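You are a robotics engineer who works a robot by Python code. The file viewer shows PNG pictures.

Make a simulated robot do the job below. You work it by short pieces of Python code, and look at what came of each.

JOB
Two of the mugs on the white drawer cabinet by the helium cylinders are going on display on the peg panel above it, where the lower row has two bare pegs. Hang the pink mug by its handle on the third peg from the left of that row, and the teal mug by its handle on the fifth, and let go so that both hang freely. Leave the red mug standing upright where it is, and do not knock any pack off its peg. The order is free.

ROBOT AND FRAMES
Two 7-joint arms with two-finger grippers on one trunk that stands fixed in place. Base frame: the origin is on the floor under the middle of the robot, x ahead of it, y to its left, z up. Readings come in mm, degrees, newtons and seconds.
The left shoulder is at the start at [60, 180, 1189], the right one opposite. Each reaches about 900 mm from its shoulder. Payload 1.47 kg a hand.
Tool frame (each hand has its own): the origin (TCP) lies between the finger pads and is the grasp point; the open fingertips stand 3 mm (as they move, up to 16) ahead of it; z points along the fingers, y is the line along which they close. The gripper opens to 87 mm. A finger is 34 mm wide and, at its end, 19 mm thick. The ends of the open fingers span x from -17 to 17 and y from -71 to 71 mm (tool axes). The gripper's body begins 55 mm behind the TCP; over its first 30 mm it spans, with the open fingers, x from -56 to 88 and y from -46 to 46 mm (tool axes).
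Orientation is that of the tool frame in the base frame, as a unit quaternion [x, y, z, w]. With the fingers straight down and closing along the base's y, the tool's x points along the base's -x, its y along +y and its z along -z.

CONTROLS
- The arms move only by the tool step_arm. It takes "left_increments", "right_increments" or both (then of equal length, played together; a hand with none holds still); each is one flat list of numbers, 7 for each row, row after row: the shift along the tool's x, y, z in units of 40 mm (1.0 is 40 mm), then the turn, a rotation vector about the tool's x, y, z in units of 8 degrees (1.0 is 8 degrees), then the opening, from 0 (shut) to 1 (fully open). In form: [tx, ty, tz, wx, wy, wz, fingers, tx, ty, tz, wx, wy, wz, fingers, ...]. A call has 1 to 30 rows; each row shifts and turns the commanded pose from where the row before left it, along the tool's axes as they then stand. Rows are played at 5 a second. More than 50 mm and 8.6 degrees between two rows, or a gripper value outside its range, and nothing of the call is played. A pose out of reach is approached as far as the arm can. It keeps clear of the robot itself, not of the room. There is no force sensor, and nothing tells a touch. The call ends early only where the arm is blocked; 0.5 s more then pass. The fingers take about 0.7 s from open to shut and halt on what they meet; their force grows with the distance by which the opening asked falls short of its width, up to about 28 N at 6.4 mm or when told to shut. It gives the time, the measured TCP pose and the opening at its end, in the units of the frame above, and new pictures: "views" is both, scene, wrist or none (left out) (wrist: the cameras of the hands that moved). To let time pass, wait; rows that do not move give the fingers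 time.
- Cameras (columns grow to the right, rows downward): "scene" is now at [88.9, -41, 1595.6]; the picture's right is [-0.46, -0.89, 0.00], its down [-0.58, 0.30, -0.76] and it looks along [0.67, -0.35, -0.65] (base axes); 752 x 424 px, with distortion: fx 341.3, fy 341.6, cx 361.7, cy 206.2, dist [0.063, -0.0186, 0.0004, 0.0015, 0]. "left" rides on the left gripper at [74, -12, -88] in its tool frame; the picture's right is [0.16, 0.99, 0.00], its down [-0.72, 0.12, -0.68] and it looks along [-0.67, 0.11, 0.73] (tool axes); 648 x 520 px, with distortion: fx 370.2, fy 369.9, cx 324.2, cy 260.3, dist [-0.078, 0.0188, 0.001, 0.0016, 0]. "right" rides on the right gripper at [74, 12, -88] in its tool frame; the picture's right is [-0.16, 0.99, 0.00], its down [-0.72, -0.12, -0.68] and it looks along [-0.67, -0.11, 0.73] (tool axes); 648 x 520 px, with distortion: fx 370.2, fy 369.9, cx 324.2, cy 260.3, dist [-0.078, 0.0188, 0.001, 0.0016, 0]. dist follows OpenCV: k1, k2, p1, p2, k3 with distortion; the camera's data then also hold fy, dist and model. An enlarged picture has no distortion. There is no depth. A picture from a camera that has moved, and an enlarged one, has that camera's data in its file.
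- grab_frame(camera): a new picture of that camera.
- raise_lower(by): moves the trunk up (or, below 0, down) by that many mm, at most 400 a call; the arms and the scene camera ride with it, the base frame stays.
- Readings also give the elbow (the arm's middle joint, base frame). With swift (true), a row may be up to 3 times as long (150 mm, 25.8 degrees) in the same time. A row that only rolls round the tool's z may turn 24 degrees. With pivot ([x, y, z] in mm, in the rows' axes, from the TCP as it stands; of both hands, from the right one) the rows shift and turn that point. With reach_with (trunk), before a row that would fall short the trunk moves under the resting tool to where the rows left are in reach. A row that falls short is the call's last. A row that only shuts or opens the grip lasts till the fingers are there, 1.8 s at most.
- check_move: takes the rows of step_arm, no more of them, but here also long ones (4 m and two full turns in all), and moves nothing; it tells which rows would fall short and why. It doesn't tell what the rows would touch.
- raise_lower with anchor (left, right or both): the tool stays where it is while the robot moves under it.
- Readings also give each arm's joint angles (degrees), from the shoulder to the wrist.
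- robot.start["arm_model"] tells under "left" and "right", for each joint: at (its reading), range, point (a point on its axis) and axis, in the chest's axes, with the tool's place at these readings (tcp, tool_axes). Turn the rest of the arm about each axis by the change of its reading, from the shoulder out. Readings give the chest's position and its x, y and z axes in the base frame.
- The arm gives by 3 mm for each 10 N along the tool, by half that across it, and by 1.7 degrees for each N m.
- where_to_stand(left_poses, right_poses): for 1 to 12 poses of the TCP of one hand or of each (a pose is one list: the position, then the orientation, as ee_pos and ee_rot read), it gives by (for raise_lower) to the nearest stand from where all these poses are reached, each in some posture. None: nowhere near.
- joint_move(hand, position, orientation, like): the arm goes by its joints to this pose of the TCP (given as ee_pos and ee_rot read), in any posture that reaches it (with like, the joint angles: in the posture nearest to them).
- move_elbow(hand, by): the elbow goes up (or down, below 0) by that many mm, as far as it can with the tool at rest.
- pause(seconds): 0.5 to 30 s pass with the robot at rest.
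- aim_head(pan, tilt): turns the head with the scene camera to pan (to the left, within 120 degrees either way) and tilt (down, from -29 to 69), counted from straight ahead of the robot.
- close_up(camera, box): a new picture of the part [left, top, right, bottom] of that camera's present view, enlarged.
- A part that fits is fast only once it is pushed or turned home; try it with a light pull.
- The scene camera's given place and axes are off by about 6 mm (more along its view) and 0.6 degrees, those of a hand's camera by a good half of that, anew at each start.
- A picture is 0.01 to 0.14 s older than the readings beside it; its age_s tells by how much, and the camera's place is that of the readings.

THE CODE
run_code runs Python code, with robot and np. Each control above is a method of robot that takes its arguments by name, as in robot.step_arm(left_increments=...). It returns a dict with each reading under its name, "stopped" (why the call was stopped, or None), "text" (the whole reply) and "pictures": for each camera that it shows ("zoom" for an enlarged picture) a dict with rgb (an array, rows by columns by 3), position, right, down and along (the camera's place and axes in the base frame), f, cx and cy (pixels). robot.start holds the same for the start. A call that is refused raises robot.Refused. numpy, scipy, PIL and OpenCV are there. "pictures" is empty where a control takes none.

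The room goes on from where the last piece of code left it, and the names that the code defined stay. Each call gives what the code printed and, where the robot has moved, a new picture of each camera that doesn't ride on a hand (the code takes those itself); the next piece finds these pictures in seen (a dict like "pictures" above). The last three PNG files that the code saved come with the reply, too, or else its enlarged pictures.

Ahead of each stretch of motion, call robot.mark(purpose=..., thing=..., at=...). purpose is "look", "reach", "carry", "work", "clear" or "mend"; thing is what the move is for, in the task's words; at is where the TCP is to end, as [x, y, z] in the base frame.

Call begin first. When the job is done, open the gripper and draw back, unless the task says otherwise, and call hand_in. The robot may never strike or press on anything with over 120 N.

Request:
begin()

```text
The code runs in /workdir/runs/start0.
clock: 0.0
left_ee_pos: [378.9, 104.7, 1514.3]
left_ee_rot: [0.0, 1.0, 0.0, 0.0]
left_opening: 86.7
left_joint angles: [-35.9, 7.1, 2.3, 71.5, -17.4, 113.2, 32.9]
left_elbow: [128.5, 257.4, 1539.4]
right_ee_pos: [400.6, -235.4, 1476.1]
right_ee_rot: [0.0, 1.0, 0.0, 0.001]
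right_opening: 86.9
right_joint angles: [-15.2, 0.0, 3.0, 78.4, -19.9, 107.1, 13.2]
right_elbow: [94.1, -294.7, 1537.7]
trunk travel left (down, up): [-189.0, 41.0]
chest position: [30.4, 1.1, 1188.2]
chest axes: [[1.0, -0.0004, 0.0], [0.0004, 1.0, 0.0], [0.0, 0.0, 1.0]]
head pan, tilt: [-27.5, 40.8]
at 0 s; pictures: scene
```

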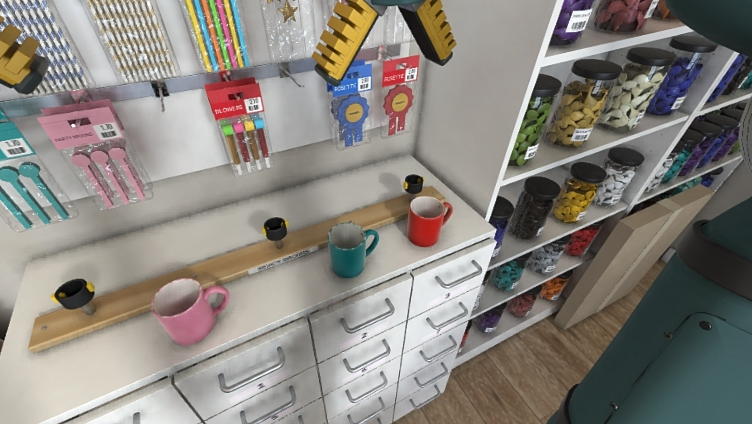

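```python
import numpy as np, cv2, json
from PIL import Image
print(robot.start.keys())
for k,v in robot.start.items():
    if k not in('pictures',): print(k, v)
p=robot.start['pictures']['scene']
print({k:v for k,v in p.items() if k!='rgb'})
L=robot.grab_frame(camera='left'); R=robot.grab_frame(camera='right'); S=robot.grab_frame(camera='scene')
Image.fromarray(L['pictures']['left']['rgb']).save('l0.png')
Image.fromarray(R['pictures']['right']['rgb']).save('r0.png')
Image.fromarray(S['pictures']['scene']['rgb']).resize((1504,848),Image.LANCZOS).save('s0.png')
for n,x in(('left',L),('right',R)):
    print({k:v for k,v in x['pictures'][n].items() if k!='rgb'})
```

```text
dict_keys(['stopped', 'text', 'clock', 'left_ee_pos', 'left_ee_rot', 'left_opening', 'left_joint angles', 'left_elbow', 'right_ee_pos', 'right_ee_rot', 'right_opening', 'right_joint angles', 'right_elbow', 'trunk travel left (down, up)', 'chest position', 'chest axes', 'head pan, tilt', 'pictures', 'arm_model'])
stopped None
text clock: 0.0
left_ee_pos: [378.9, 104.7, 1514.3]
left_ee_rot: [0.0, 1.0, 0.0, 0.0]
left_opening: 86.7
left_joint angles: [-35.9, 7.1, 2.3, 71.5, -17.4, 113.2, 32.9]
left_elbow: [128.5, 257.4, 1539.4]
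right_ee_pos: [400.6, -235.4, 1476.1]
right_ee_rot: [0.0, 1.0, 0.0, 0.001]
right_opening: 86.9
right_joint angles: [-15.2, 0.0, 3.0, 78.4, -19.9, 107.1, 13.2]
right_elbow: [94.1, -294.7, 1537.7]
trunk travel left (down, up): [-189.0, 41.0]
chest position: [30.4, 1.1, 1188.2]
chest axes: [[1.0, -0.0004, 0.0], [0.0004, 1.0, 0.0], [0.0, 0.0, 1.0]]
head pan, tilt: [-27.5, 40.8]
clock 0.0
left_ee_pos [378.9, 104.7, 1514.3]
left_ee_rot [0.0, 1.0, 0.0, 0.0]
left_opening 86.7
left_joint angles [-35.9, 7.1, 2.3, 71.5, -17.4, 113.2, 32.9]
left_elbow [128.5, 257.4, 1539.4]
right_ee_pos [400.6, -235.4, 1476.1]
right_ee_rot [0.0, 1.0, 0.0, 0.001]
right_opening 86.9
right_joint angles [-15.2, 0.0, 3.0, 78.4, -19.9, 107.1, 13.2]
right_elbow [94.1, -294.7, 1537.7]
trunk travel left (down, up) [-189.0, 41.0]
chest position [30.4, 1.1, 1188.2]
chest axes [[1.0, -0.0004, 0.0], [0.0004, 1.0, 0.0], [0.0, 0.0, 1.0]]
head pan, tilt [-27.5, 40.8]
arm_model {'left': {'at': [-35.9, 7.12, 2.27, 71.47, -17.35, 113.16, 32.95], 'range': [[-129.0, 129.0], [-84.0, 118.0], [-147.0, 147.0], [2.0, 147.0], [-164.0, 164.0], [-115.0, 115.0], [-172.0, 172.0]], 'point': [[30.0, 122.9, -155.6], [30.0, 179.7, 0.0], [41.0, 209.4, 104.5], [95.8, 255.5, 351.9], [173.0, 218.7, 427.1], [349.3, 104.5, 517.0], [349.3, 104.4, 447.0]], 'axis': [[0.0, 0.3429, 0.9394], [0.5864, 0.7609, -0.2778], [-0.1004, -0.272, -0.9571], [0.6178, 0.737, -0.2742], [-0.7714, 0.5002, -0.3934], [0.5441, 0.839, 0.0], [0.0, 0.0, 1.0]], 'slides': [False, False, False, False, False, False, False], 'tcp': [349.3, 104.4, 324.6], 'tool_axes': [[-1.0, 0.0003, 0.0], [0.0003, 1.0, 0.0], [0.0, 0.0, -1.0]]}, 'right': {'at': [-15.17, -0.04, 3.02, 78.42, -19.93, 107.11, 13.22], 'range': [[-129.0, 129.0], [-84.0, 118.0], [-147.0, 147.0], [2.0, 147.0], [-164.0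, 164.0], [-115.0, 115.0], [-172.0, 172.0]], 'point': [[30.0, -122.9, -155.6], [30.0, -179.7, 0.0], [29.9, -217.2, 102.6], [65.4, -293.6, 346.0], [158.3, -284.9, 411.3], [370.9, -235.1, 478.5], [370.9, -235.1, 408.5]], 'axis': [[0.0, 0.3429, -0.9394], [-0.2617, 0.9066, 0.331], [-0.0006, -0.3431, 0.9393], [-0.3122, 0.8924, 0.3257], [0.9306, 0.2182, 0.2941], [-0.2283, 0.9736, -0.0001], [-0.0001, -0.0001, -1.0]], 'slides': [False, False, False, False, False, False, False], 'tcp': [370.9, -235.1, 286.1], 'tool_axes': [[-1.0, 0.0004, 0.0001], [0.0004, 1.0, -0.0001], [-0.0001, -0.0001, -1.0]]}}
{'position': array([  88.9,  -41. , 1595.6]), 'right': array([-0.4613, -0.8872,  0.    ]), 'down': array([-0.5797,  0.3014, -0.757 ]), 'along': array([ 0.6716, -0.3492, -0.6534]), 'f': 341.3, 'cx': 361.7, 'cy': 206.2, 'fy': 341.6, 'dist': array([ 0.063 , -0.0186,  0.0004,  0.0015,  0.    ]), 'model': 'radial', 'age_s': 0.038}
{'position': array([ 307.2,   91.4, 1601.5]), 'right': array([-0.1585,  0.9874, -0.0014]), 'down': array([0.7238, 0.1172, 0.68  ]), 'along': array([ 0.6715,  0.1068, -0.7332]), 'f': 370.2, 'cx': 324.2, 'cy': 260.3, 'fy': 369.9, 'dist': array([-0.078 ,  0.0188,  0.001 ,  0.0016,  0.    ]), 'model': 'radial', 'age_s': 0.03}
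{'position': array([ 328.3, -222.3, 1563.3]), 'right': array([1.590e-01, 9.873e-01, 8.000e-04]), 'down': array([ 0.7235, -0.117 ,  0.6804]), 'along': array([ 0.6717, -0.1076, -0.7329]), 'f': 370.2, 'cx': 324.2, 'cy': 260.3, 'fy': 369.9, 'dist': array([-0.078 ,  0.0188,  0.001 ,  0.0016,  0.    ]), 'model': 'radial', 'age_s': 0.056}
at 0 s; pictures: l0.png, r0.png, s0.png
```

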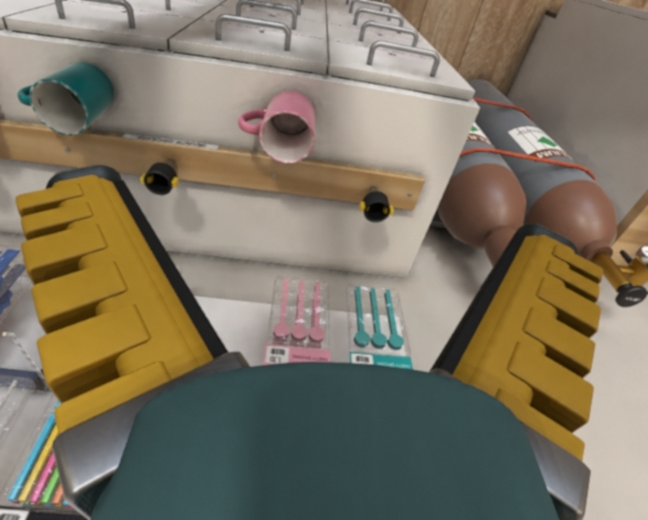

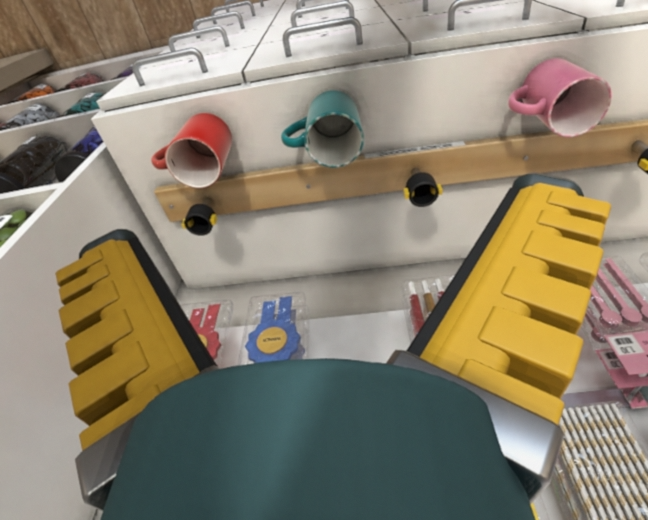

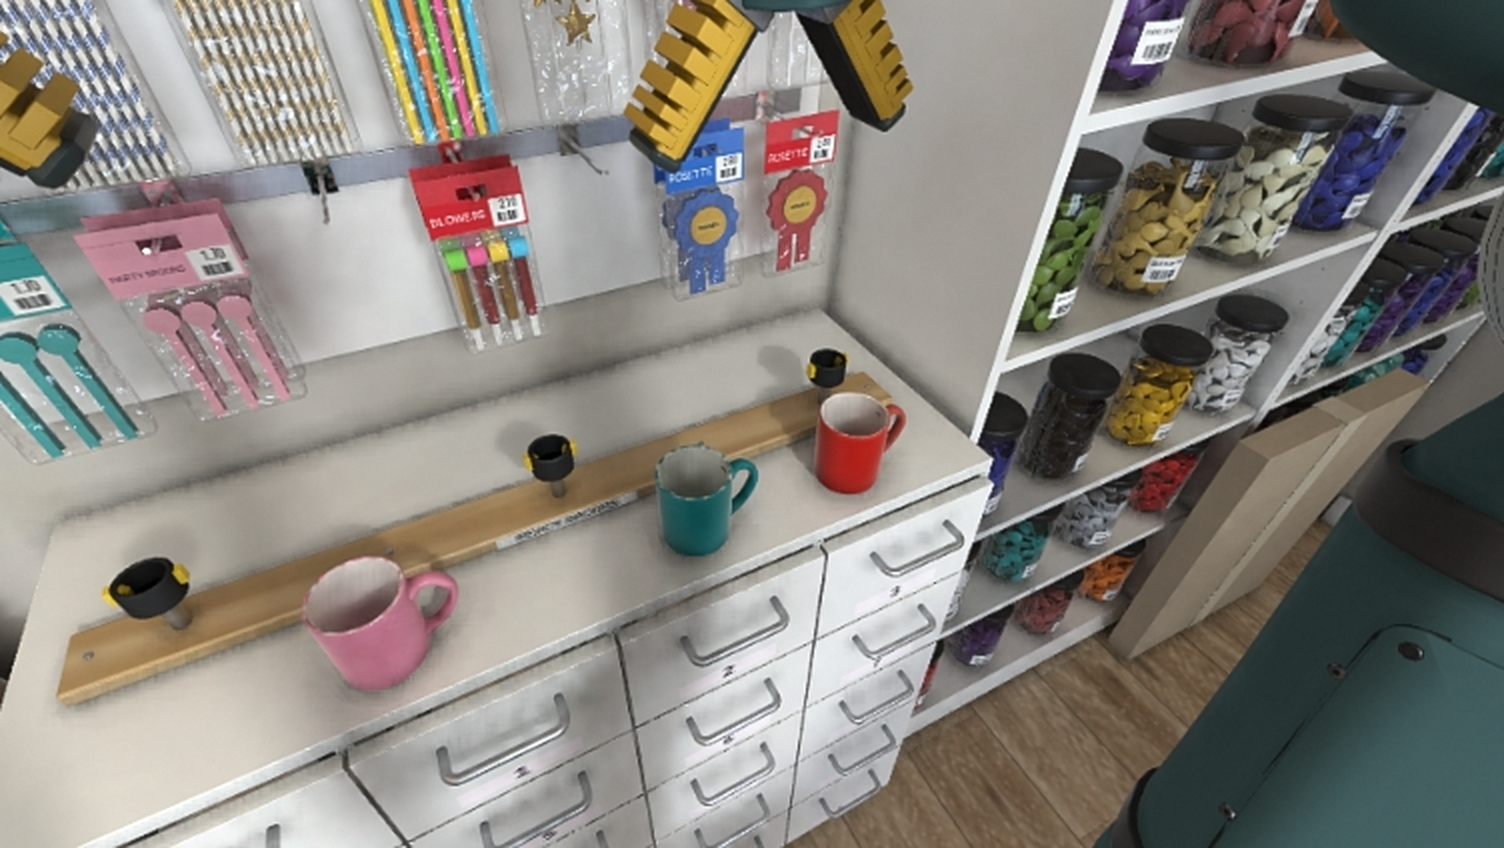

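```python
from scipy.spatial.transform import Rotation as Rot
np.set_printoptions(precision=2,suppress=True,linewidth=160)
def save(p,name,scale=1):
    im=Image.fromarray(p['rgb'])
    if scale!=1: im=im.resize((int(im.width*scale),int(im.height*scale)),Image.LANCZOS)
    im.save(name)
def Kd(p):
    K=np.array([[p['f'],0,p['cx']],[0,p.get('fy',p['f']),p['cy']],[0,0,1.]])
    d=np.array(p.get('dist',np.zeros(5)),float) if p.get('dist') is not None else np.zeros(5)
    return K,d
def Rc(p):
    R=np.array([p['right'],p['down'],p['along']],float).T
    u,s,vt=np.linalg.svd(R); return u@vt
def ray(p,uv):
    K,d=Kd(p)
    n=cv2.undistortPointsIter(np.array([[uv]],float),K,d,None,None,(3,50,1e-9))[0,0]
    v=Rc(p)@np.array([n[0],n[1],1.]); return np.array(p['position'],float),v/np.linalg.norm(v)
def proj(p,X):
    X=np.atleast_2d(np.array(X,float)); K,d=Kd(p)
    Xc=(X-np.array(p['position']))@Rc(p)
    return cv2.projectPoints(Xc,np.zeros(3),np.zeros(3),K,d)[0][:,0]
def tri(obs):
    A=np.zeros((3,3));b=np.zeros(3)
    for p,uv in obs:
        o,v=ray(p,uv);M=np.eye(3)-np.outer(v,v);A+=M;b+=M@o
    X=np.linalg.solve(A,b)
    return X,[np.round(proj(p,X)[0]-uv,1) for p,uv in obs]
def hit(p,uv,ax,val):
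    o,v=ray(p,uv);return o+v*(val-o[ax])/v[ax]
def zoom(cam,box):
    return robot.close_up(camera=cam,box=box)['pictures']['zoom']
S0=S['pictures']['scene'];L0=L['pictures']['left'];R0=R['pictures']['right']
zp3=zoom('scene',[120,55,200,125]); zp5=zoom('scene',[250,40,330,110])
print({k:v for k,v in zp3.items() if k!='rgb'},zp3['rgb'].shape)
save(zp3,'zp3.png');save(zp5,'zp5.png')
zs=zoom('scene',[135,260,245,360]);save(zs,'zs.png')
```

```text
{'position': array([  88.9,  -41. , 1595.6]), 'right': array([-0.46, -0.89,  0.  ]), 'down': array([-0.58,  0.3 , -0.76]), 'along': array([ 0.67, -0.35, -0.65]), 'f': 2082.1, 'cx': 1579.1, 'cy': 903.2, 'age_s': 0.038} (421, 752, 3)
at 0 s; pictures: zp3.png, zp5.png, zs.png
```

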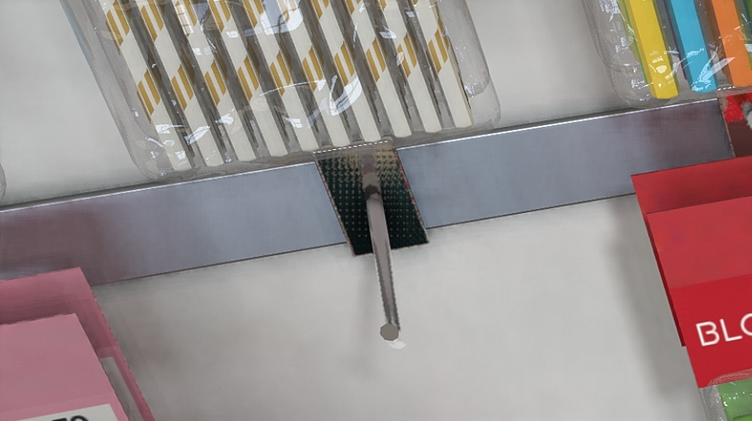

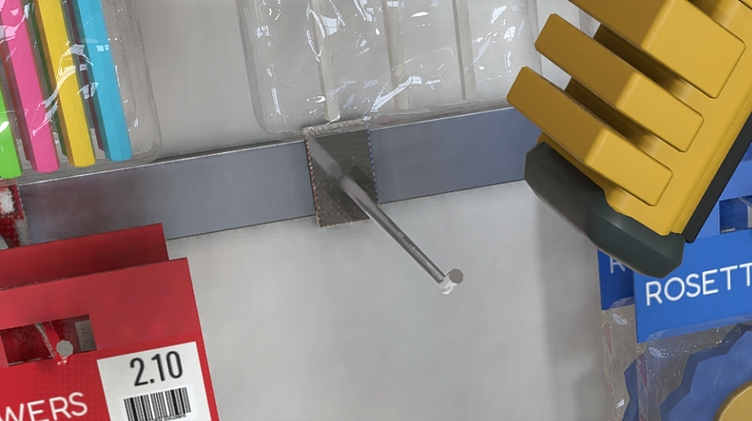

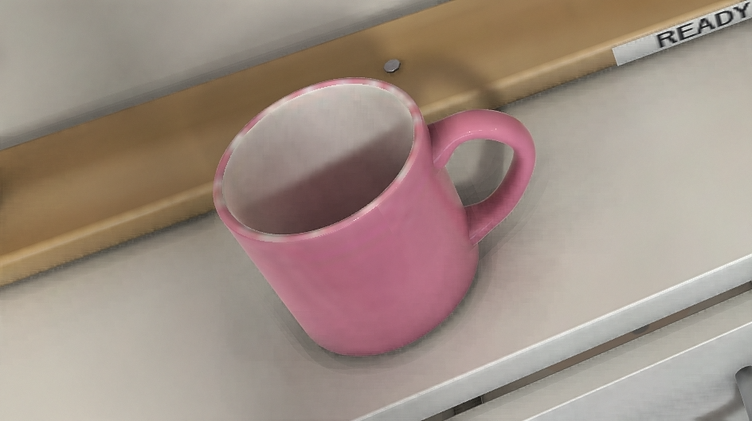

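```python
zlp=zoom('left',[225,75,335,175]); zrp=zoom('right',[500,45,620,150]); zrt=zoom('right',[270,80,380,180])
save(zlp,'a.png');save(zrp,'b.png');save(zrt,'c.png')
for z in (zlp,zrp,zrt): print({k:v for k,v in z.items() if k!='rgb'},z['rgb'].shape)
```

```text
{'position': array([ 307.2,   91.4, 1601.5]), 'right': array([-0.16,  0.99, -0.  ]), 'down': array([0.72, 0.12, 0.68]), 'along': array([ 0.67,  0.11, -0.73]), 'f': 1834.0, 'cx': 549.8, 'cy': 944.4, 'age_s': 0.03} (520, 648, 3)
{'position': array([ 328.3, -222.3, 1563.3]), 'right': array([0.16, 0.99, 0.  ]), 'down': array([ 0.72, -0.12,  0.68]), 'along': array([ 0.67, -0.11, -0.73]), 'f': 1642.7, 'cx': -772.8, 'cy': 1021.3, 'age_s': 0.056} (520, 648, 3)
{'position': array([ 328.3, -222.3, 1563.3]), 'right': array([0.16, 0.99, 0.  ]), 'down': array([ 0.72, -0.12,  0.68]), 'along': array([ 0.67, -0.11, -0.73]), 'f': 1854.2, 'cx': 320.9, 'cy': 923.9, 'age_s': 0.056} (520, 648, 3)
at 0 s; pictures: a.png, b.png, c.png
```

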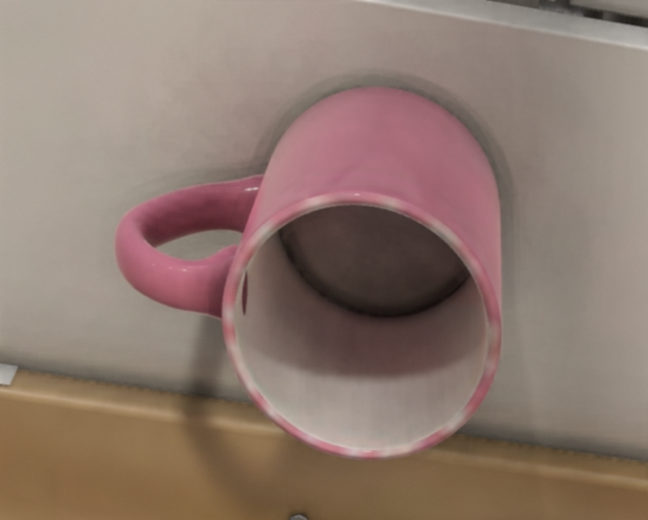

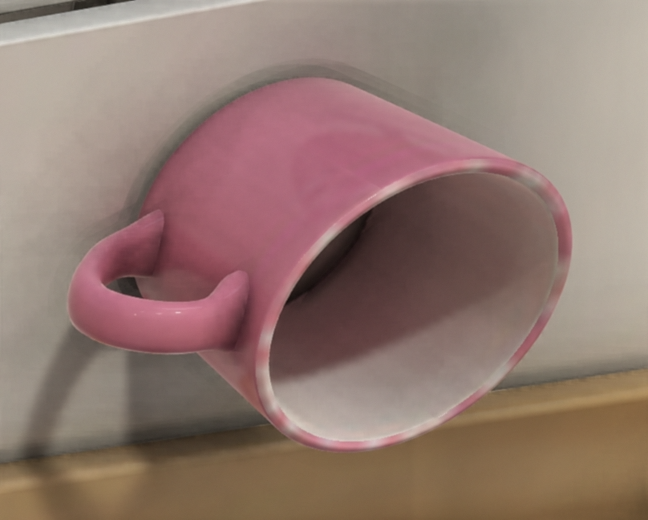

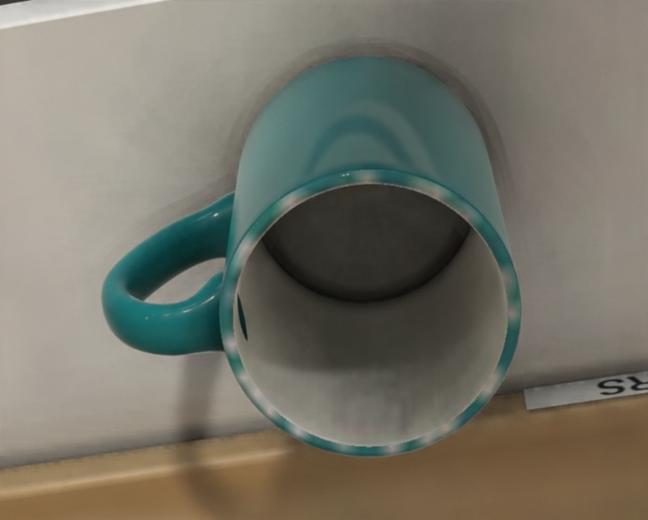

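```python
zst=zoom('scene',[305,210,405,285]); zlt=zoom('left',[10,50,125,145]); zsr=zoom('scene',[385,165,485,255])
save(zst,'a.png');save(zlt,'b.png');save(zsr,'c.png')
for z in (zst,zlt,zsr): print({k:v for k,v in z.items() if k!='rgb'},z['rgb'].shape)
```

```text
{'position': array([  88.9,  -41. , 1595.6]), 'right': array([-0.46, -0.89,  0.  ]), 'down': array([-0.58,  0.3 , -0.76]), 'along': array([ 0.67, -0.35, -0.65]), 'f': 1923.2, 'cx': 413.7, 'cy': -21.7, 'age_s': 0.038} (421, 752, 3)
{'position': array([ 307.2,   91.4, 1601.5]), 'right': array([-0.16,  0.99, -0.  ]), 'down': array([0.72, 0.12, 0.68]), 'along': array([ 0.67,  0.11, -0.73]), 'f': 1784.6, 'cx': 1637.5, 'cy': 1094.8, 'age_s': 0.03} (520, 648, 3)
{'position': array([  88.9,  -41. , 1595.6]), 'right': array([-0.46, -0.89,  0.  ]), 'down': array([-0.58,  0.3 , -0.76]), 'along': array([ 0.67, -0.35, -0.65]), 'f': 1598.9, 'cx': 35.2, 'cy': 192.4, 'age_s': 0.038} (421, 752, 3)
at 0 s; pictures: a.png, b.png, c.png
```

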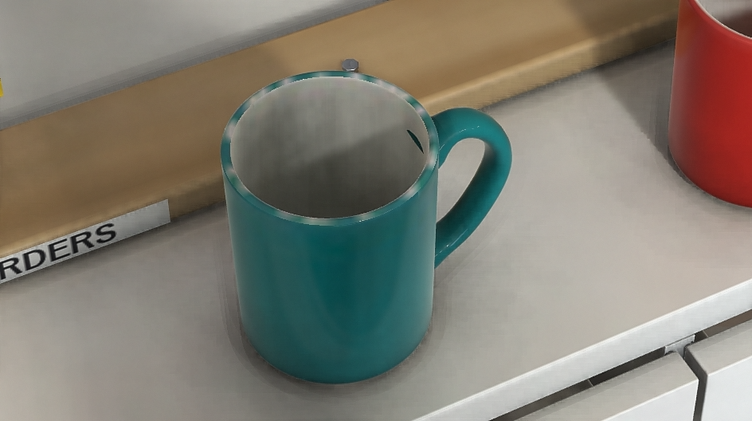

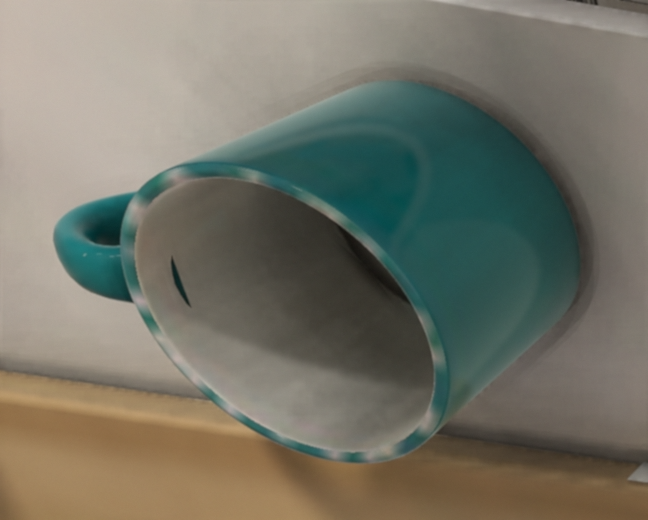

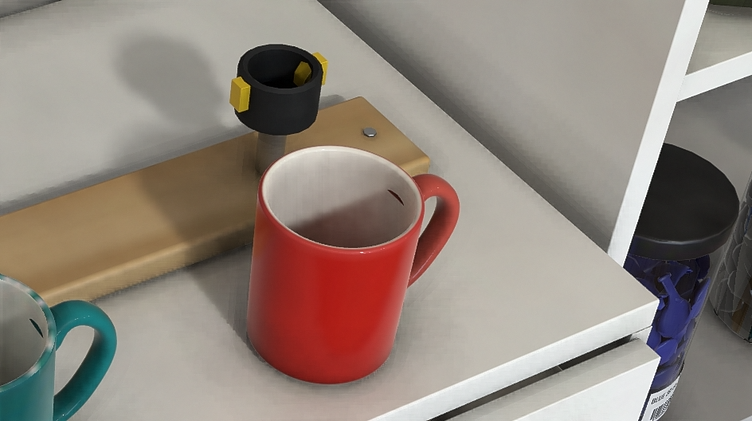

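```python
print(tri([(zs,(392,65)),(zlp,(299,519)),(R0,(525,156))]))
print(tri([(zst,(349,65)),(R0,(309,186))]))
print(tri([(zsr,(369,132)),(R0,(179,206))]))
print('labelL',tri([(zs,(616,66)),(zlp,(17,366))]))
print('labelR',tri([(zst,(170,222)),(zrt,(524,390)),(zlt,(644,464))]))
save(L0,'l0.png',2);save(R0,'r0.png',2)
```

```text
(array([ 650.64,   56.88, 1017.79]), [array([ 3.3, -3.7]), array([ 5.2, -1.3]), array([ 0.1, -0.3])])
(array([ 662.54, -304.34, 1000.72]), [array([-4.1, -1.4]), array([-0.9, -0.6])])
(array([ 660.27, -553.27, 1002.26]), [array([-12.6,  -1. ]), array([-3.9, -1.5])])
labelL (array([ 613.37,  -42.25, 1003.46]), [array([ 4.3, -6.9]), array([ 9.7, -6. ])])
labelR (array([ 616.25, -202.49, 1001.12]), [array([  3. , -13.5]), array([-3.6, -8.4]), array([13.9, -3.3])])
at 0 s; pictures: l0.png, r0.png
```

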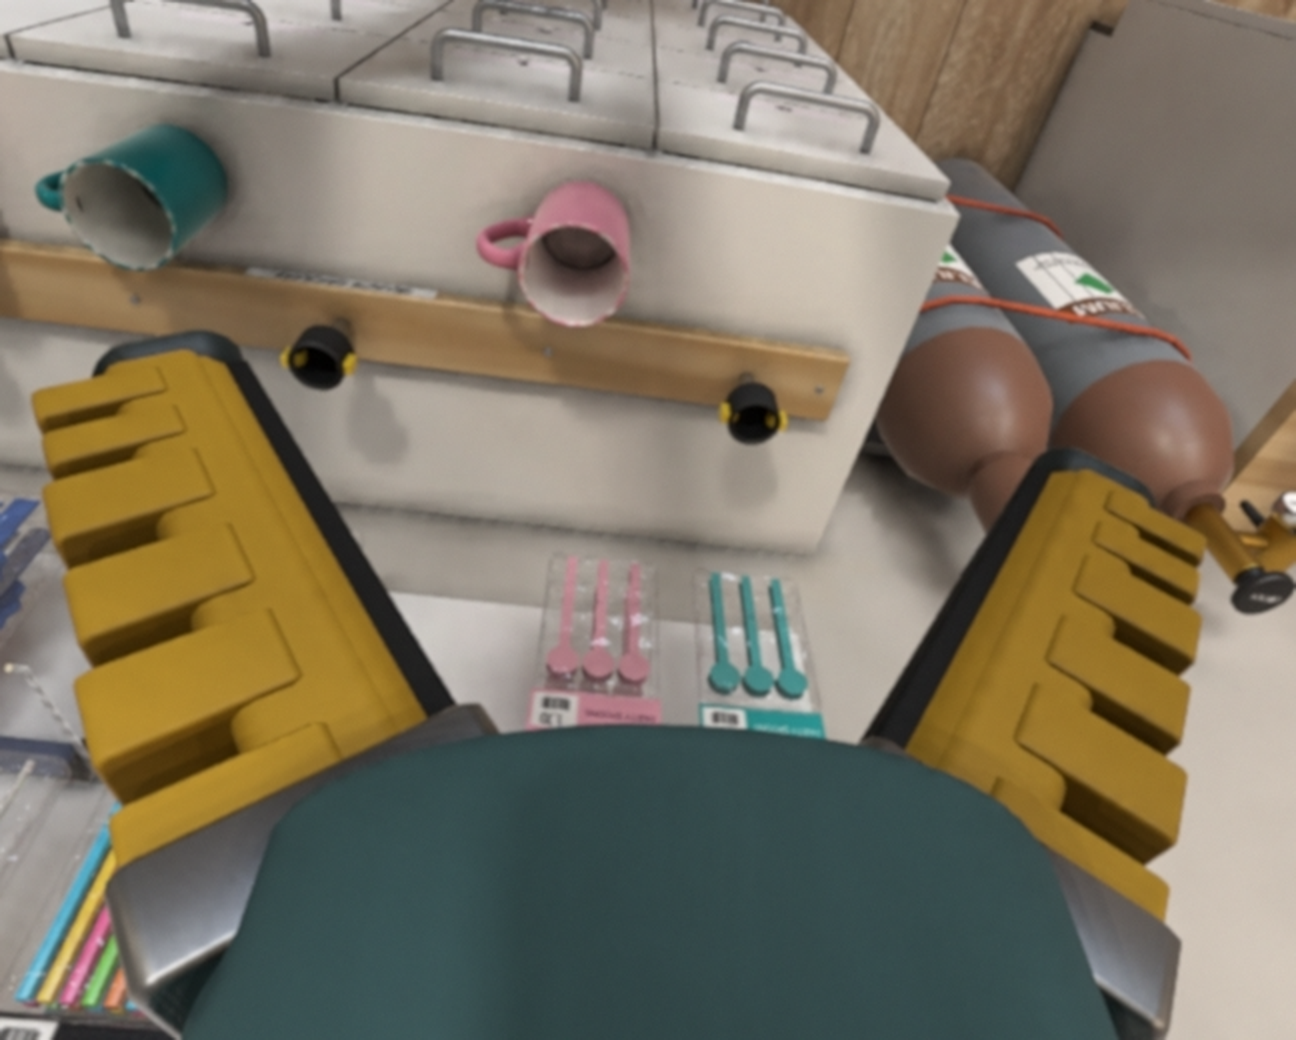

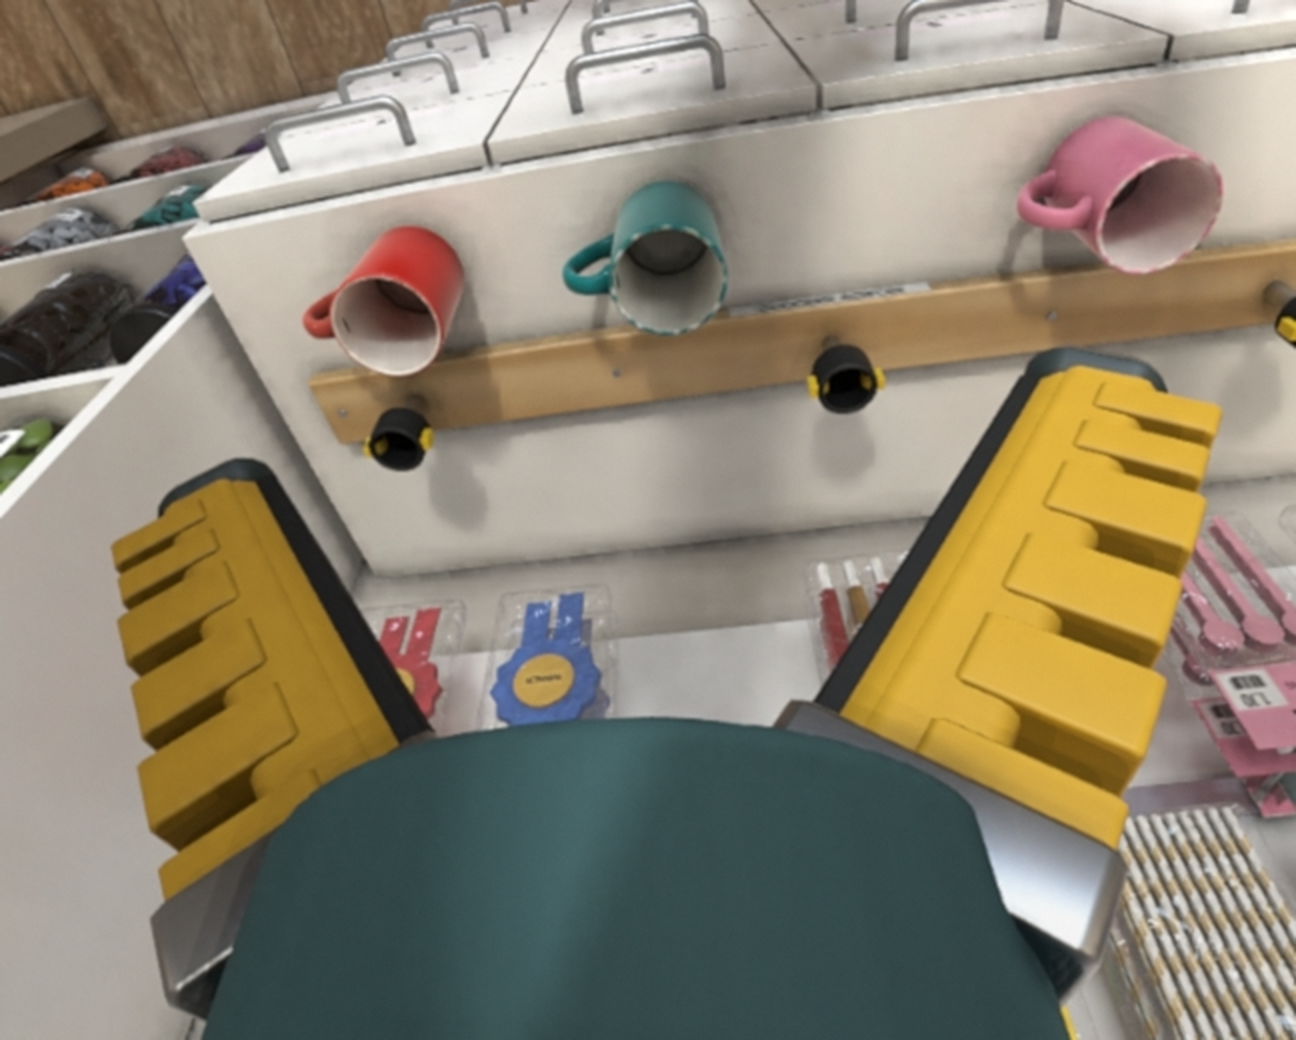

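```python
zl5=zoom('left',[0,315,100,400]); save(zl5,'a.png')
cams={'scene':S0,'left':L0,'right':R0}
def zoom_at(cam,X,w=100):
    p=cams[cam]; u=proj(p,X)[0]; H,W=p['rgb'].shape[:2]
    h=w*H/W
    x0=np.clip(u[0]-w/2,0,W-w); y0=np.clip(u[1]-h/2,0,H-h)
    return zoom(cam,[float(x0),float(y0),float(x0+w),float(y0+h)])
def tile(z,X,r=60,sc=2.5,label=''):
    u=proj(z,X)[0]; x0=int(round(u[0]))-r; y0=int(round(u[1]))-r
    M=np.float32([[sc,0,-x0*sc+(sc-1)/2],[0,sc,-y0*sc+(sc-1)/2]])
    t=cv2.warpAffine(z['rgb'],M,(int(2*r*sc),)*2,flags=cv2.INTER_CUBIC)
    for g in range((x0//20+1)*20,x0+2*r,20):
        x=int((g-x0)*sc+(sc-1)/2); cv2.line(t,(x,0),(x,6),(255,255,0),1); cv2.putText(t,str(g),(x-12,16),0,0.33,(255,255,0),1)
    for g in range((y0//20+1)*20,y0+2*r,20):
        y=int((g-y0)*sc+(sc-1)/2); cv2.line(t,(0,y),(6,y),(255,255,0),1); cv2.putText(t,str(g),(7,y+4),0,0.33,(255,255,0),1)
    cv2.putText(t,label,(40,t.shape[0]-8),0,0.45,(255,0,0),1)
    return t
screws={'s1':hit(L0,(409.5,195.5),2,1010),'s2':np.array([650.6,56.9,1012]),'s3':np.array([660,-303,1005]),'s4':np.array([658,-553,1005])}
ZZ={};rows=[]
for cam in cams:
    row=[]
    for n,X in screws.items():
        u=proj(cams[cam],X)[0];H,W=cams[cam]['rgb'].shape[:2]
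        if 0<u[0]<W and 0<u[1]<H:
            z=zoom_at(cam,X,W/6); ZZ[cam,n]=z; row.append(tile(z,X,label=cam+n))
        else: row.append(np.zeros((300,300,3),np.uint8))
    rows.append(np.hstack(row))
Image.fromarray(np.vstack(rows)).save('b.png')
```

```text
at 0 s; pictures: a.png, b.png
```

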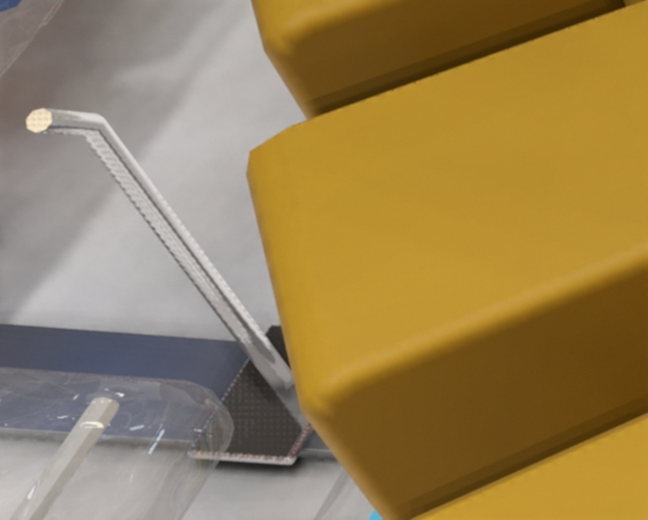

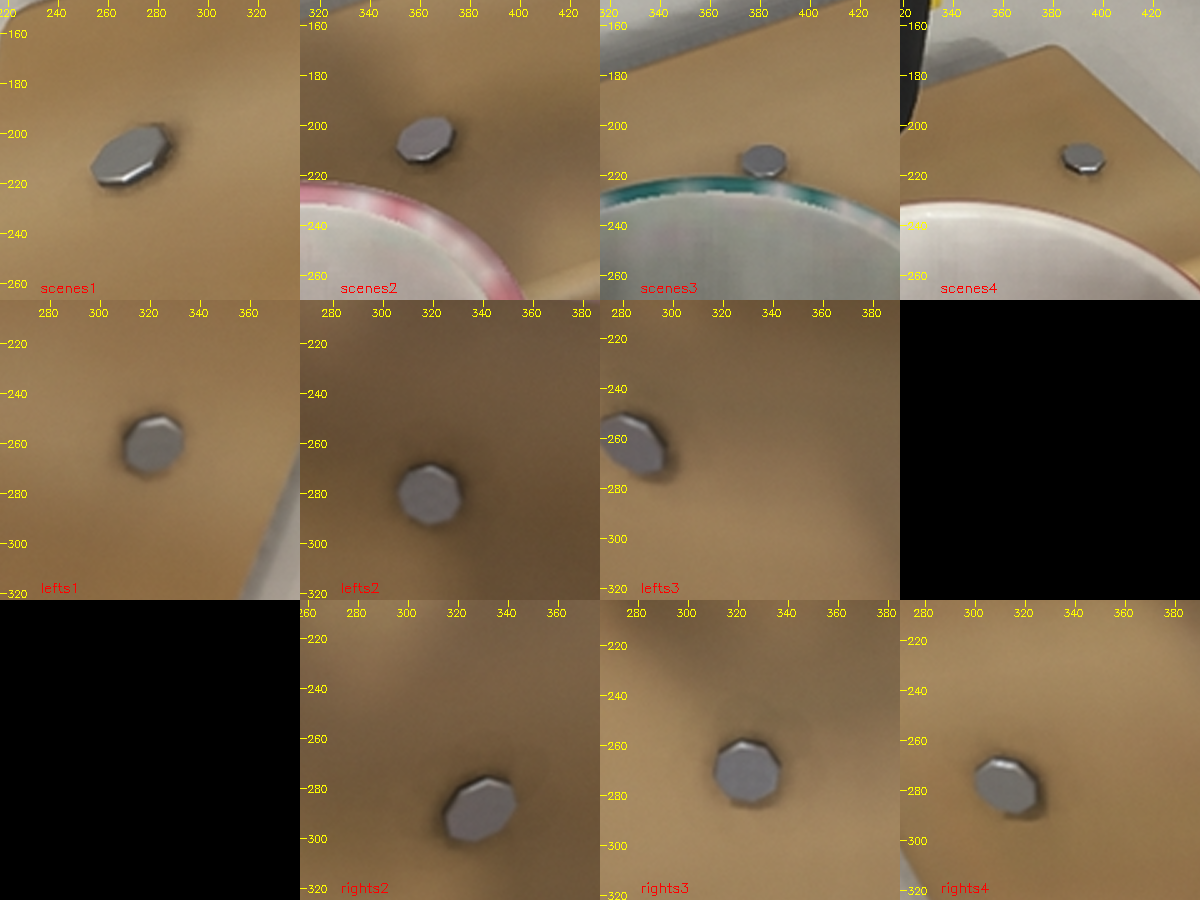

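```python
def untile(z,X,txy,r=60,sc=2.5):
    u=proj(z,X)[0]; x0=int(round(u[0]))-r; y0=int(round(u[1]))-r
    T=int(2*r*sc)
    return (x0+(txy[0]%T-(sc-1)/2)/sc, y0+(txy[1]%T-(sc-1)/2)/sc)
OBS={}
pk={('scene','s1'):(129,154),('scene','s2'):(426,139),('scene','s3'):(764,160),('scene','s4'):(1083,156),('left','s1'):(154,446),('left','s2'):(430,495),('left','s3'):(633,445),('right','s2'):(480,810),('right','s3'):(747,772),('right','s4'):(1006,787)}
for (cam,n),t in pk.items():
    OBS.setdefault(n,[]).append((cam,ZZ[cam,n],untile(ZZ[cam,n],screws[n],t)))
OBS['tip5']=[('left',zl5,(38,121)),('scene',zp5,(455,276))]
for n,o in OBS.items(): print(n,tri([(z,u) for c,z,u in o]))
print(tri([(zl5,(97,124)),(zp5,(447,287))]))
feat={
'plabel':tri([(S0,(115,134)),(L0,(267,346)),(R0,(614,335))])[0],
'rosette':tri([(S0,(353,140)),(R0,(271,296))])[0],
'gap12':tri([(S0,(308,318)),(L0,(168,50)),(R0,(409,54))])[0],
'gapR':tri([(S0,(411,272)),(R0,(245,83))])[0],
'gapL':tri([(S0,(173,376)),(L0,(327,75)),(R0,(584,29))])[0],
}
print(feat)
def montage(feat,name,r=90,sc=2):
    rows=[]
    for cam in cams:
        row=[]
        for n,X in feat.items():
            u=proj(cams[cam],X)[0];H,W=cams[cam]['rgb'].shape[:2]
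            if 0<u[0]<W and 0<u[1]<H:
                z=zoom_at(cam,X,W/6); ZZ[cam,n]=z; row.append(tile(z,X,r,sc,label=cam+n))
            else: row.append(np.zeros((int(2*r*sc),int(2*r*sc),3),np.uint8))
        rows.append(np.hstack(row))
    Image.fromarray(np.vstack(rows)).save(name)
montage(feat,'b.png',100,1.5)
```

```text
s1 (array([ 654.55,  308.23, 1015.43]), [array([ 1.8, -1.3]), array([ 1.6, -0.5])])
s2 (array([ 652.82,   57.47, 1017.75]), [array([ 2.4, -9.6]), array([ 8.3, -1. ]), array([-3.5, -7.6])])
s3 (array([ 650.92, -302.68, 1018.98]), [array([  2.4, -14.3]), array([16.7, -4.2]), array([-4.6, -9.8])])
s4 (array([ 673.88, -574.4 ,  984.71]), [array([-2.3, -0. ]), array([-3.5, -1. ])])
tip5 (array([ 731.61, -247.17, 1337.93]), [array([ 23.1, -22.2]), array([  2.8, -17.7])])
(array([ 749.02, -249.47, 1327.25]), [array([ 20.3, -19.7]), array([  2.6, -15.9])])
{'plabel': array([ 760.74,   84.03, 1297.47]), 'rosette': array([ 772.96, -378.13, 1155.6 ]), 'gap12': array([ 479.01, -122.97,  973.34]), 'gapR': array([ 488.5 , -376.93,  951.87]), 'gapL': array([479.73, 124.8 , 977.  ])}
at 0 s; pictures: b.png
```

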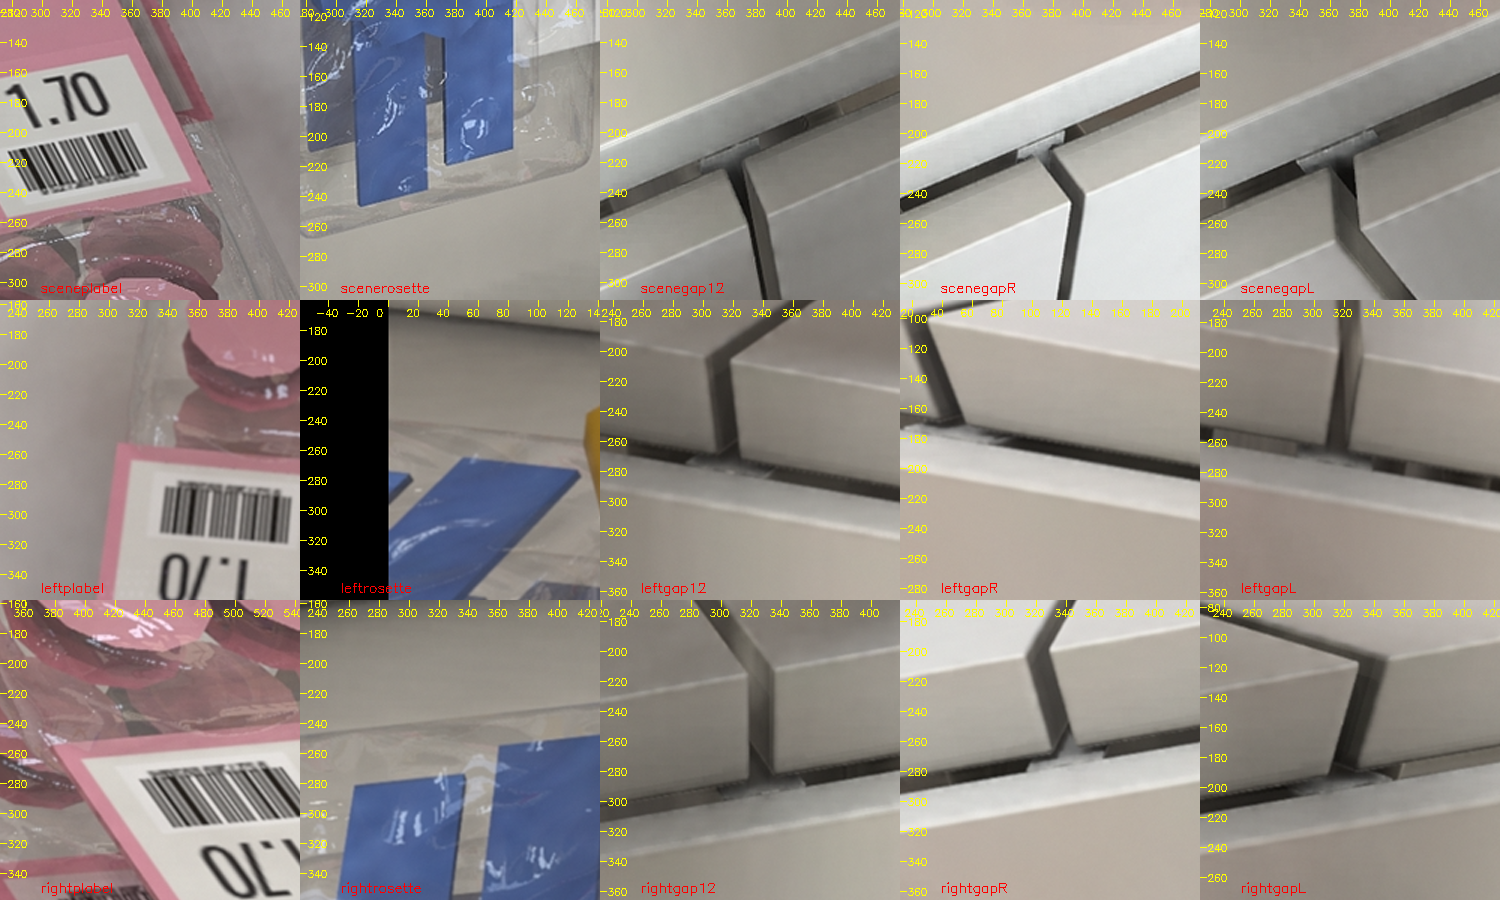

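```python
from scipy.optimize import least_squares
def add(name,fn,d):
    OBS[name]=[(cam,ZZ[cam,fn],untile(ZZ[cam,fn],feat[fn],t,100,1.5)) for cam,t in d.items()]
add('plabel','plabel',{'scene':(190,186),'left':(131,459),'right':(82,758)})
add('ros1','rosette',{'scene':(428,189),'left':(463,458),'right':(499,746)})
add('ros2','rosette',{'scene':(359,206),'left':(579,470)})
add('ros3','rosette',{'scene':(446,164),'right':(464,775)})
add('ros4','rosette',{'scene':(513,148),'right':(355,786)})
add('g1','gap12',{'scene':(751,221),'left':(732,359),'right':(773,670)})
add('g2','gap12',{'scene':(767,214),'left':(708,356),'right':(749,673)})
add('g3','gapR',{'scene':(1071,203),'left':(929,322),'right':(1049,650)})
add('g4','gapL',{'scene':(1358,231),'left':(1338,349),'right':(1358,662)})
# correction in the camera's own axes: (shift mm, rotvec deg)
CORR={c:np.zeros(6) for c in cams}
def cor(p,c):
    if isinstance(c,str): c=CORR[c]
    q=dict(p); R=Rc(p); q['position']=np.array(p['position'])+R@c[:3]
    R2=R@Rot.from_rotvec(np.radians(c[3:])).as_matrix()
    q['right'],q['down'],q['along']=R2.T; return q
def bundle(OBS,extra=None):
    names=list(OBS); X0=np.array([tri([(z,u) for c,z,u in OBS[n]])[0] for n in names])
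    sig={'scene':np.array([4,4,6,.4,.4,.4]),'left':np.array([2.2,2.2,3.5,.22,.22,.22]),'right':np.array([2.2,2.2,3.5,.22,.22,.22])}
    def res(x):
        C={c:x[6*i:6*i+6] for i,c in enumerate(cams)}; P=dict(zip(names,x[18:].reshape(-1,3))); r=[]
        for n in names:
            for c,z,u in OBS[n]: r+=list((proj(cor(z,C[c]),P[n])[0]-u)/(z['f']/1600))
        for c in cams: r+=list(C[c]/sig[c])
        for g in (['s1','s2','s3','s4'],['g1','g2','g3','g4']):
            zz=np.array([P[n][2] for n in g]); r+=list((zz-zz.mean())/0.3)
        if extra: r+=extra(P)
        return np.array(r)
    s=least_squares(res,np.r_[np.zeros(18),X0.ravel()],loss='soft_l1',f_scale=2)
    for i,c in enumerate(cams): CORR[c]=s.x[6*i:6*i+6]
    P=dict(zip(names,s.x[18:].reshape(-1,3)))
    cov=np.linalg.inv(s.jac.T@s.jac); sd=np.sqrt(np.diag(cov))[18:].reshape(-1,3)
    for n,d in zip(names,sd): print(n,P[n],d,[np.round(proj(cor(z,c),P[n])[0]-u,1) for c,z,u in OBS[n]])
    print(CORR); return P
P=bundle(OBS)
```

```text
s1 [ 650.07  304.3  1025.63] [4.76 4.31 6.51] [array([0.3, 0.2]), array([0.2, 0.3])]
s2 [ 649.49   56.75 1025.56] [4.64 2.33 6.5 ] [array([ 0.1, -0.2]), array([-0.3,  0.2]), array([ 0.3, -0.2])]
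s3 [ 648.78 -300.06 1025.62] [4.69 3.26 6.51] [array([-0.1,  0.3]), array([-0. ,  0.1]), array([-0.1,  0.1])]
s4 [ 648.21 -548.09 1025.61] [4.87 5.67 6.51] [array([-0.4,  0.3]), array([-0.3,  0.1])]
tip5 [ 730.93 -245.56 1341.5 ] [5.24 2.83 3.68] [array([ 0.2, -0.4]), array([ 0.2, -0.8])]
plabel [ 768.66   81.59 1292.83] [5.48 2.44 4.07] [array([ 0.4, -1.9]), array([0.8, 0. ]), array([-0.1, -0.9])]
ros1 [ 767.07 -366.54 1160.29] [5.75 3.83 5.34] [array([-0.7, -0.1]), array([ 0. , -0.5]), array([-0.4,  0.3])]
ros2 [ 767.37 -345.7  1160.1 ] [5.8  3.77 5.39] [array([-0.1,  0.3]), array([-0.1,  0.2])]
ros3 [ 766.41 -372.24 1166.98] [6.39 4.02 5.72] [array([-0., -0.]), array([-0., -0.])]
ros4 [ 766.18 -392.85 1166.88] [6.47 4.26 5.78] [array([-0.5, -0.2]), array([-0.3, -0.2])]
g1 [ 463.43 -119.1   982.13] [3.23 1.97 6.79] [array([-1.2,  2.2]), array([-1.6,  1.1]), array([-0.1, -0.2])]
g2 [ 463.39 -123.08  982.17] [3.23 1.98 6.79] [array([-0.5,  1.9]), array([-0.7,  0.3]), array([-0. ,  0.5])]
g3 [ 462.94 -363.56  982.12] [3.32 3.72 6.81] [array([ 0.3, -1.4]), array([ 0.6, -0.9]), array([0.1, 0.3])]
g4 [463.85 121.12 982.11] [3.26 2.62 6.8 ] [array([ 2. , -0.2]), array([ 0.8, -0. ]), array([0.8, 0.3])]
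{'scene': array([ 5.55, -1.31, -1.2 ,  0.52, -0.42, -0.19]), 'left': array([0.26, 0.23, 4.03, 0.03, 0.01, 0.15]), 'right': array([ 0.77, -0.17, -2.07,  0.08, -0.01,  0.04])}
at 0 s; pictures: none, as the robot has not moved
```

```python
def mask_col(z,col):
    hsv=cv2.cvtColor(cv2.GaussianBlur(z['rgb'],(3,3),0),cv2.COLOR_RGB2HSV).astype(int);h,s,v=hsv[...,0],hsv[...,1],hsv[...,2]
    if col=='pink': m=((h>155)|(h<1))&(s>62)
    else: m=(h>75)&(h<100)&(s>55)
    return m.astype(np.uint8)
views={'pink':[('scene',zs),('left',zlp),('right',zrp)],'teal':[('scene',zst),('left',zlt),('right',zrt)]}
rim={'pink':[[(213,197),(232,140),(290,95),(350,77),(400,87),(425,125),(404,180),(340,228),(270,242),(228,226)],
             [(360,193),(270,222),(232,270),(223,318),(242,382),(295,438),(365,458),(440,441),(485,392),(501,335),(480,262),(430,212)],
             [(480,158),(400,178),(320,237),(270,315),(256,375),(275,426),(340,451),(420,436),(500,382),(550,312),(572,240),(545,178)]],
     'teal':[[(221,150),(245,101),(320,71),(390,83),(430,117),(439,150),(415,197),(330,227),(255,207)],
             [(215,162),(150,180),(121,235),(138,313),(200,392),(280,446),(360,463),(425,442),(449,385),(425,300),(360,225),(290,180)],
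             [(365,169),(280,197),(235,252),(219,315),(240,385),(295,440),(370,457),(450,434),(503,378),(521,310),(500,238),(440,184)]]}
side={'pink':[[(240,245),(290,318)],[(500,240),(262,190)],[(400,107),(470,142),(230,381)]],
      'teal':[[(228,230),(238,310),(436,230),(433,290)],[(260,131),(330,97),(500,377),(540,338)],[(232,220),(238,165),(503,225),(488,165)]]}
bot={'pink':[[(360,356),(420,339),(460,299),(322,346)],[(380,87),(320,101),(440,104),(285,133),(480,148)],[(310,78),(250,92),(200,128),(160,173)]],
     'teal':[[(335,383),(280,369),(390,369),(420,342),(252,343)],[(400,81),(470,98),(530,148),(570,215),(581,270)],[(365,57),(300,76),(430,75),(260,116),(468,117)]]}
MUG={}
def fitmug(col,x0):
    def res(x):
        cx,cy,zt,R,zb,Rb=x; r=[]
        for (c,z),a,b,d in zip(views[col],rim[col],side[col],bot[col]):
            q=cor(z,c)
            for u in a: X=hit(q,u,2,zt); r.append(np.hypot(X[0]-cx,X[1]-cy)-R)
            for u in b:
                o,v=ray(q,u); n=np.array([-v[1],v[0]])/np.hypot(*v[:2]); r.append(abs(n@(np.array([cx,cy])-o[:2]))-R)
            for u in d: X=hit(q,u,2,zb); r.append(np.hypot(X[0]-cx,X[1]-cy)-Rb)
        r.append((Rb-R+0.5)*2)
        return np.array(r)
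    s=least_squares(res,x0,loss='soft_l1',f_scale=.5); print(col,s.x,np.round(s.fun,1)); return s.x
MUG['pink']=fitmug('pink',[560,100,1090,40,1000,39]);MUG['teal']=fitmug('teal',[560,-250,1090,40,1000,39])
# cabinet top front edge
print(hit(cor(zs,'scene'),(560,333),2,1000))
```

```text
pink [ 541.87   75.4  1099.12   39.21 1010.85   38.16] [ 0.2  0.5 -0.1  0.6  0.6  1.1  0.9  0.3  0.2  0.1 -0.   0.1  0.4  1.5 -0.2 -0.7  0.  -0.3  0.1  0.1 -0.4  0.1 -0.3 -0.  -0.5  0.   0.3  0.7 -1.6 -1.5 -0.1
 -0.   0.2 -0.3 -0.9  0.2  0.5  0.  -0.8 -0.2  0.2 -0.   0.8  0.6 -0.5  0.1  0.1 -0.9 -0.7 -0.9 -0.5  0.2 -0.4 -0.  -1.1]
teal [ 541.12 -242.41 1099.01   39.46 1008.99   37.32] [-0.   0.2  0.2 -0.3 -0.2  0.4  1.   0.7  0.2  0.1 -0.9 -0.6 -1.6  0.1 -0.2  0.2 -0.  -0.3  0.5  0.4  0.5  0.7  0.4  0.7  0.1  0.2 -0.   0.3  0.2  0.6 -0.9
 -1.1 -0.4 -1.6  0.1  1.4  0.5 -0.4  0.  -0.   0.4 -0.1  0.1 -0.3  0.4  0.2  0.4  0.2  0.3  0.1  0.1 -1.3 -1.7 -1.  -2.1 -0.2 -0.3 -0.1 -0.5 -0.9 -3.3]
[ 485.78   14.3  1000.  ]
at 0 s; pictures: none, as the robot has not moved
```

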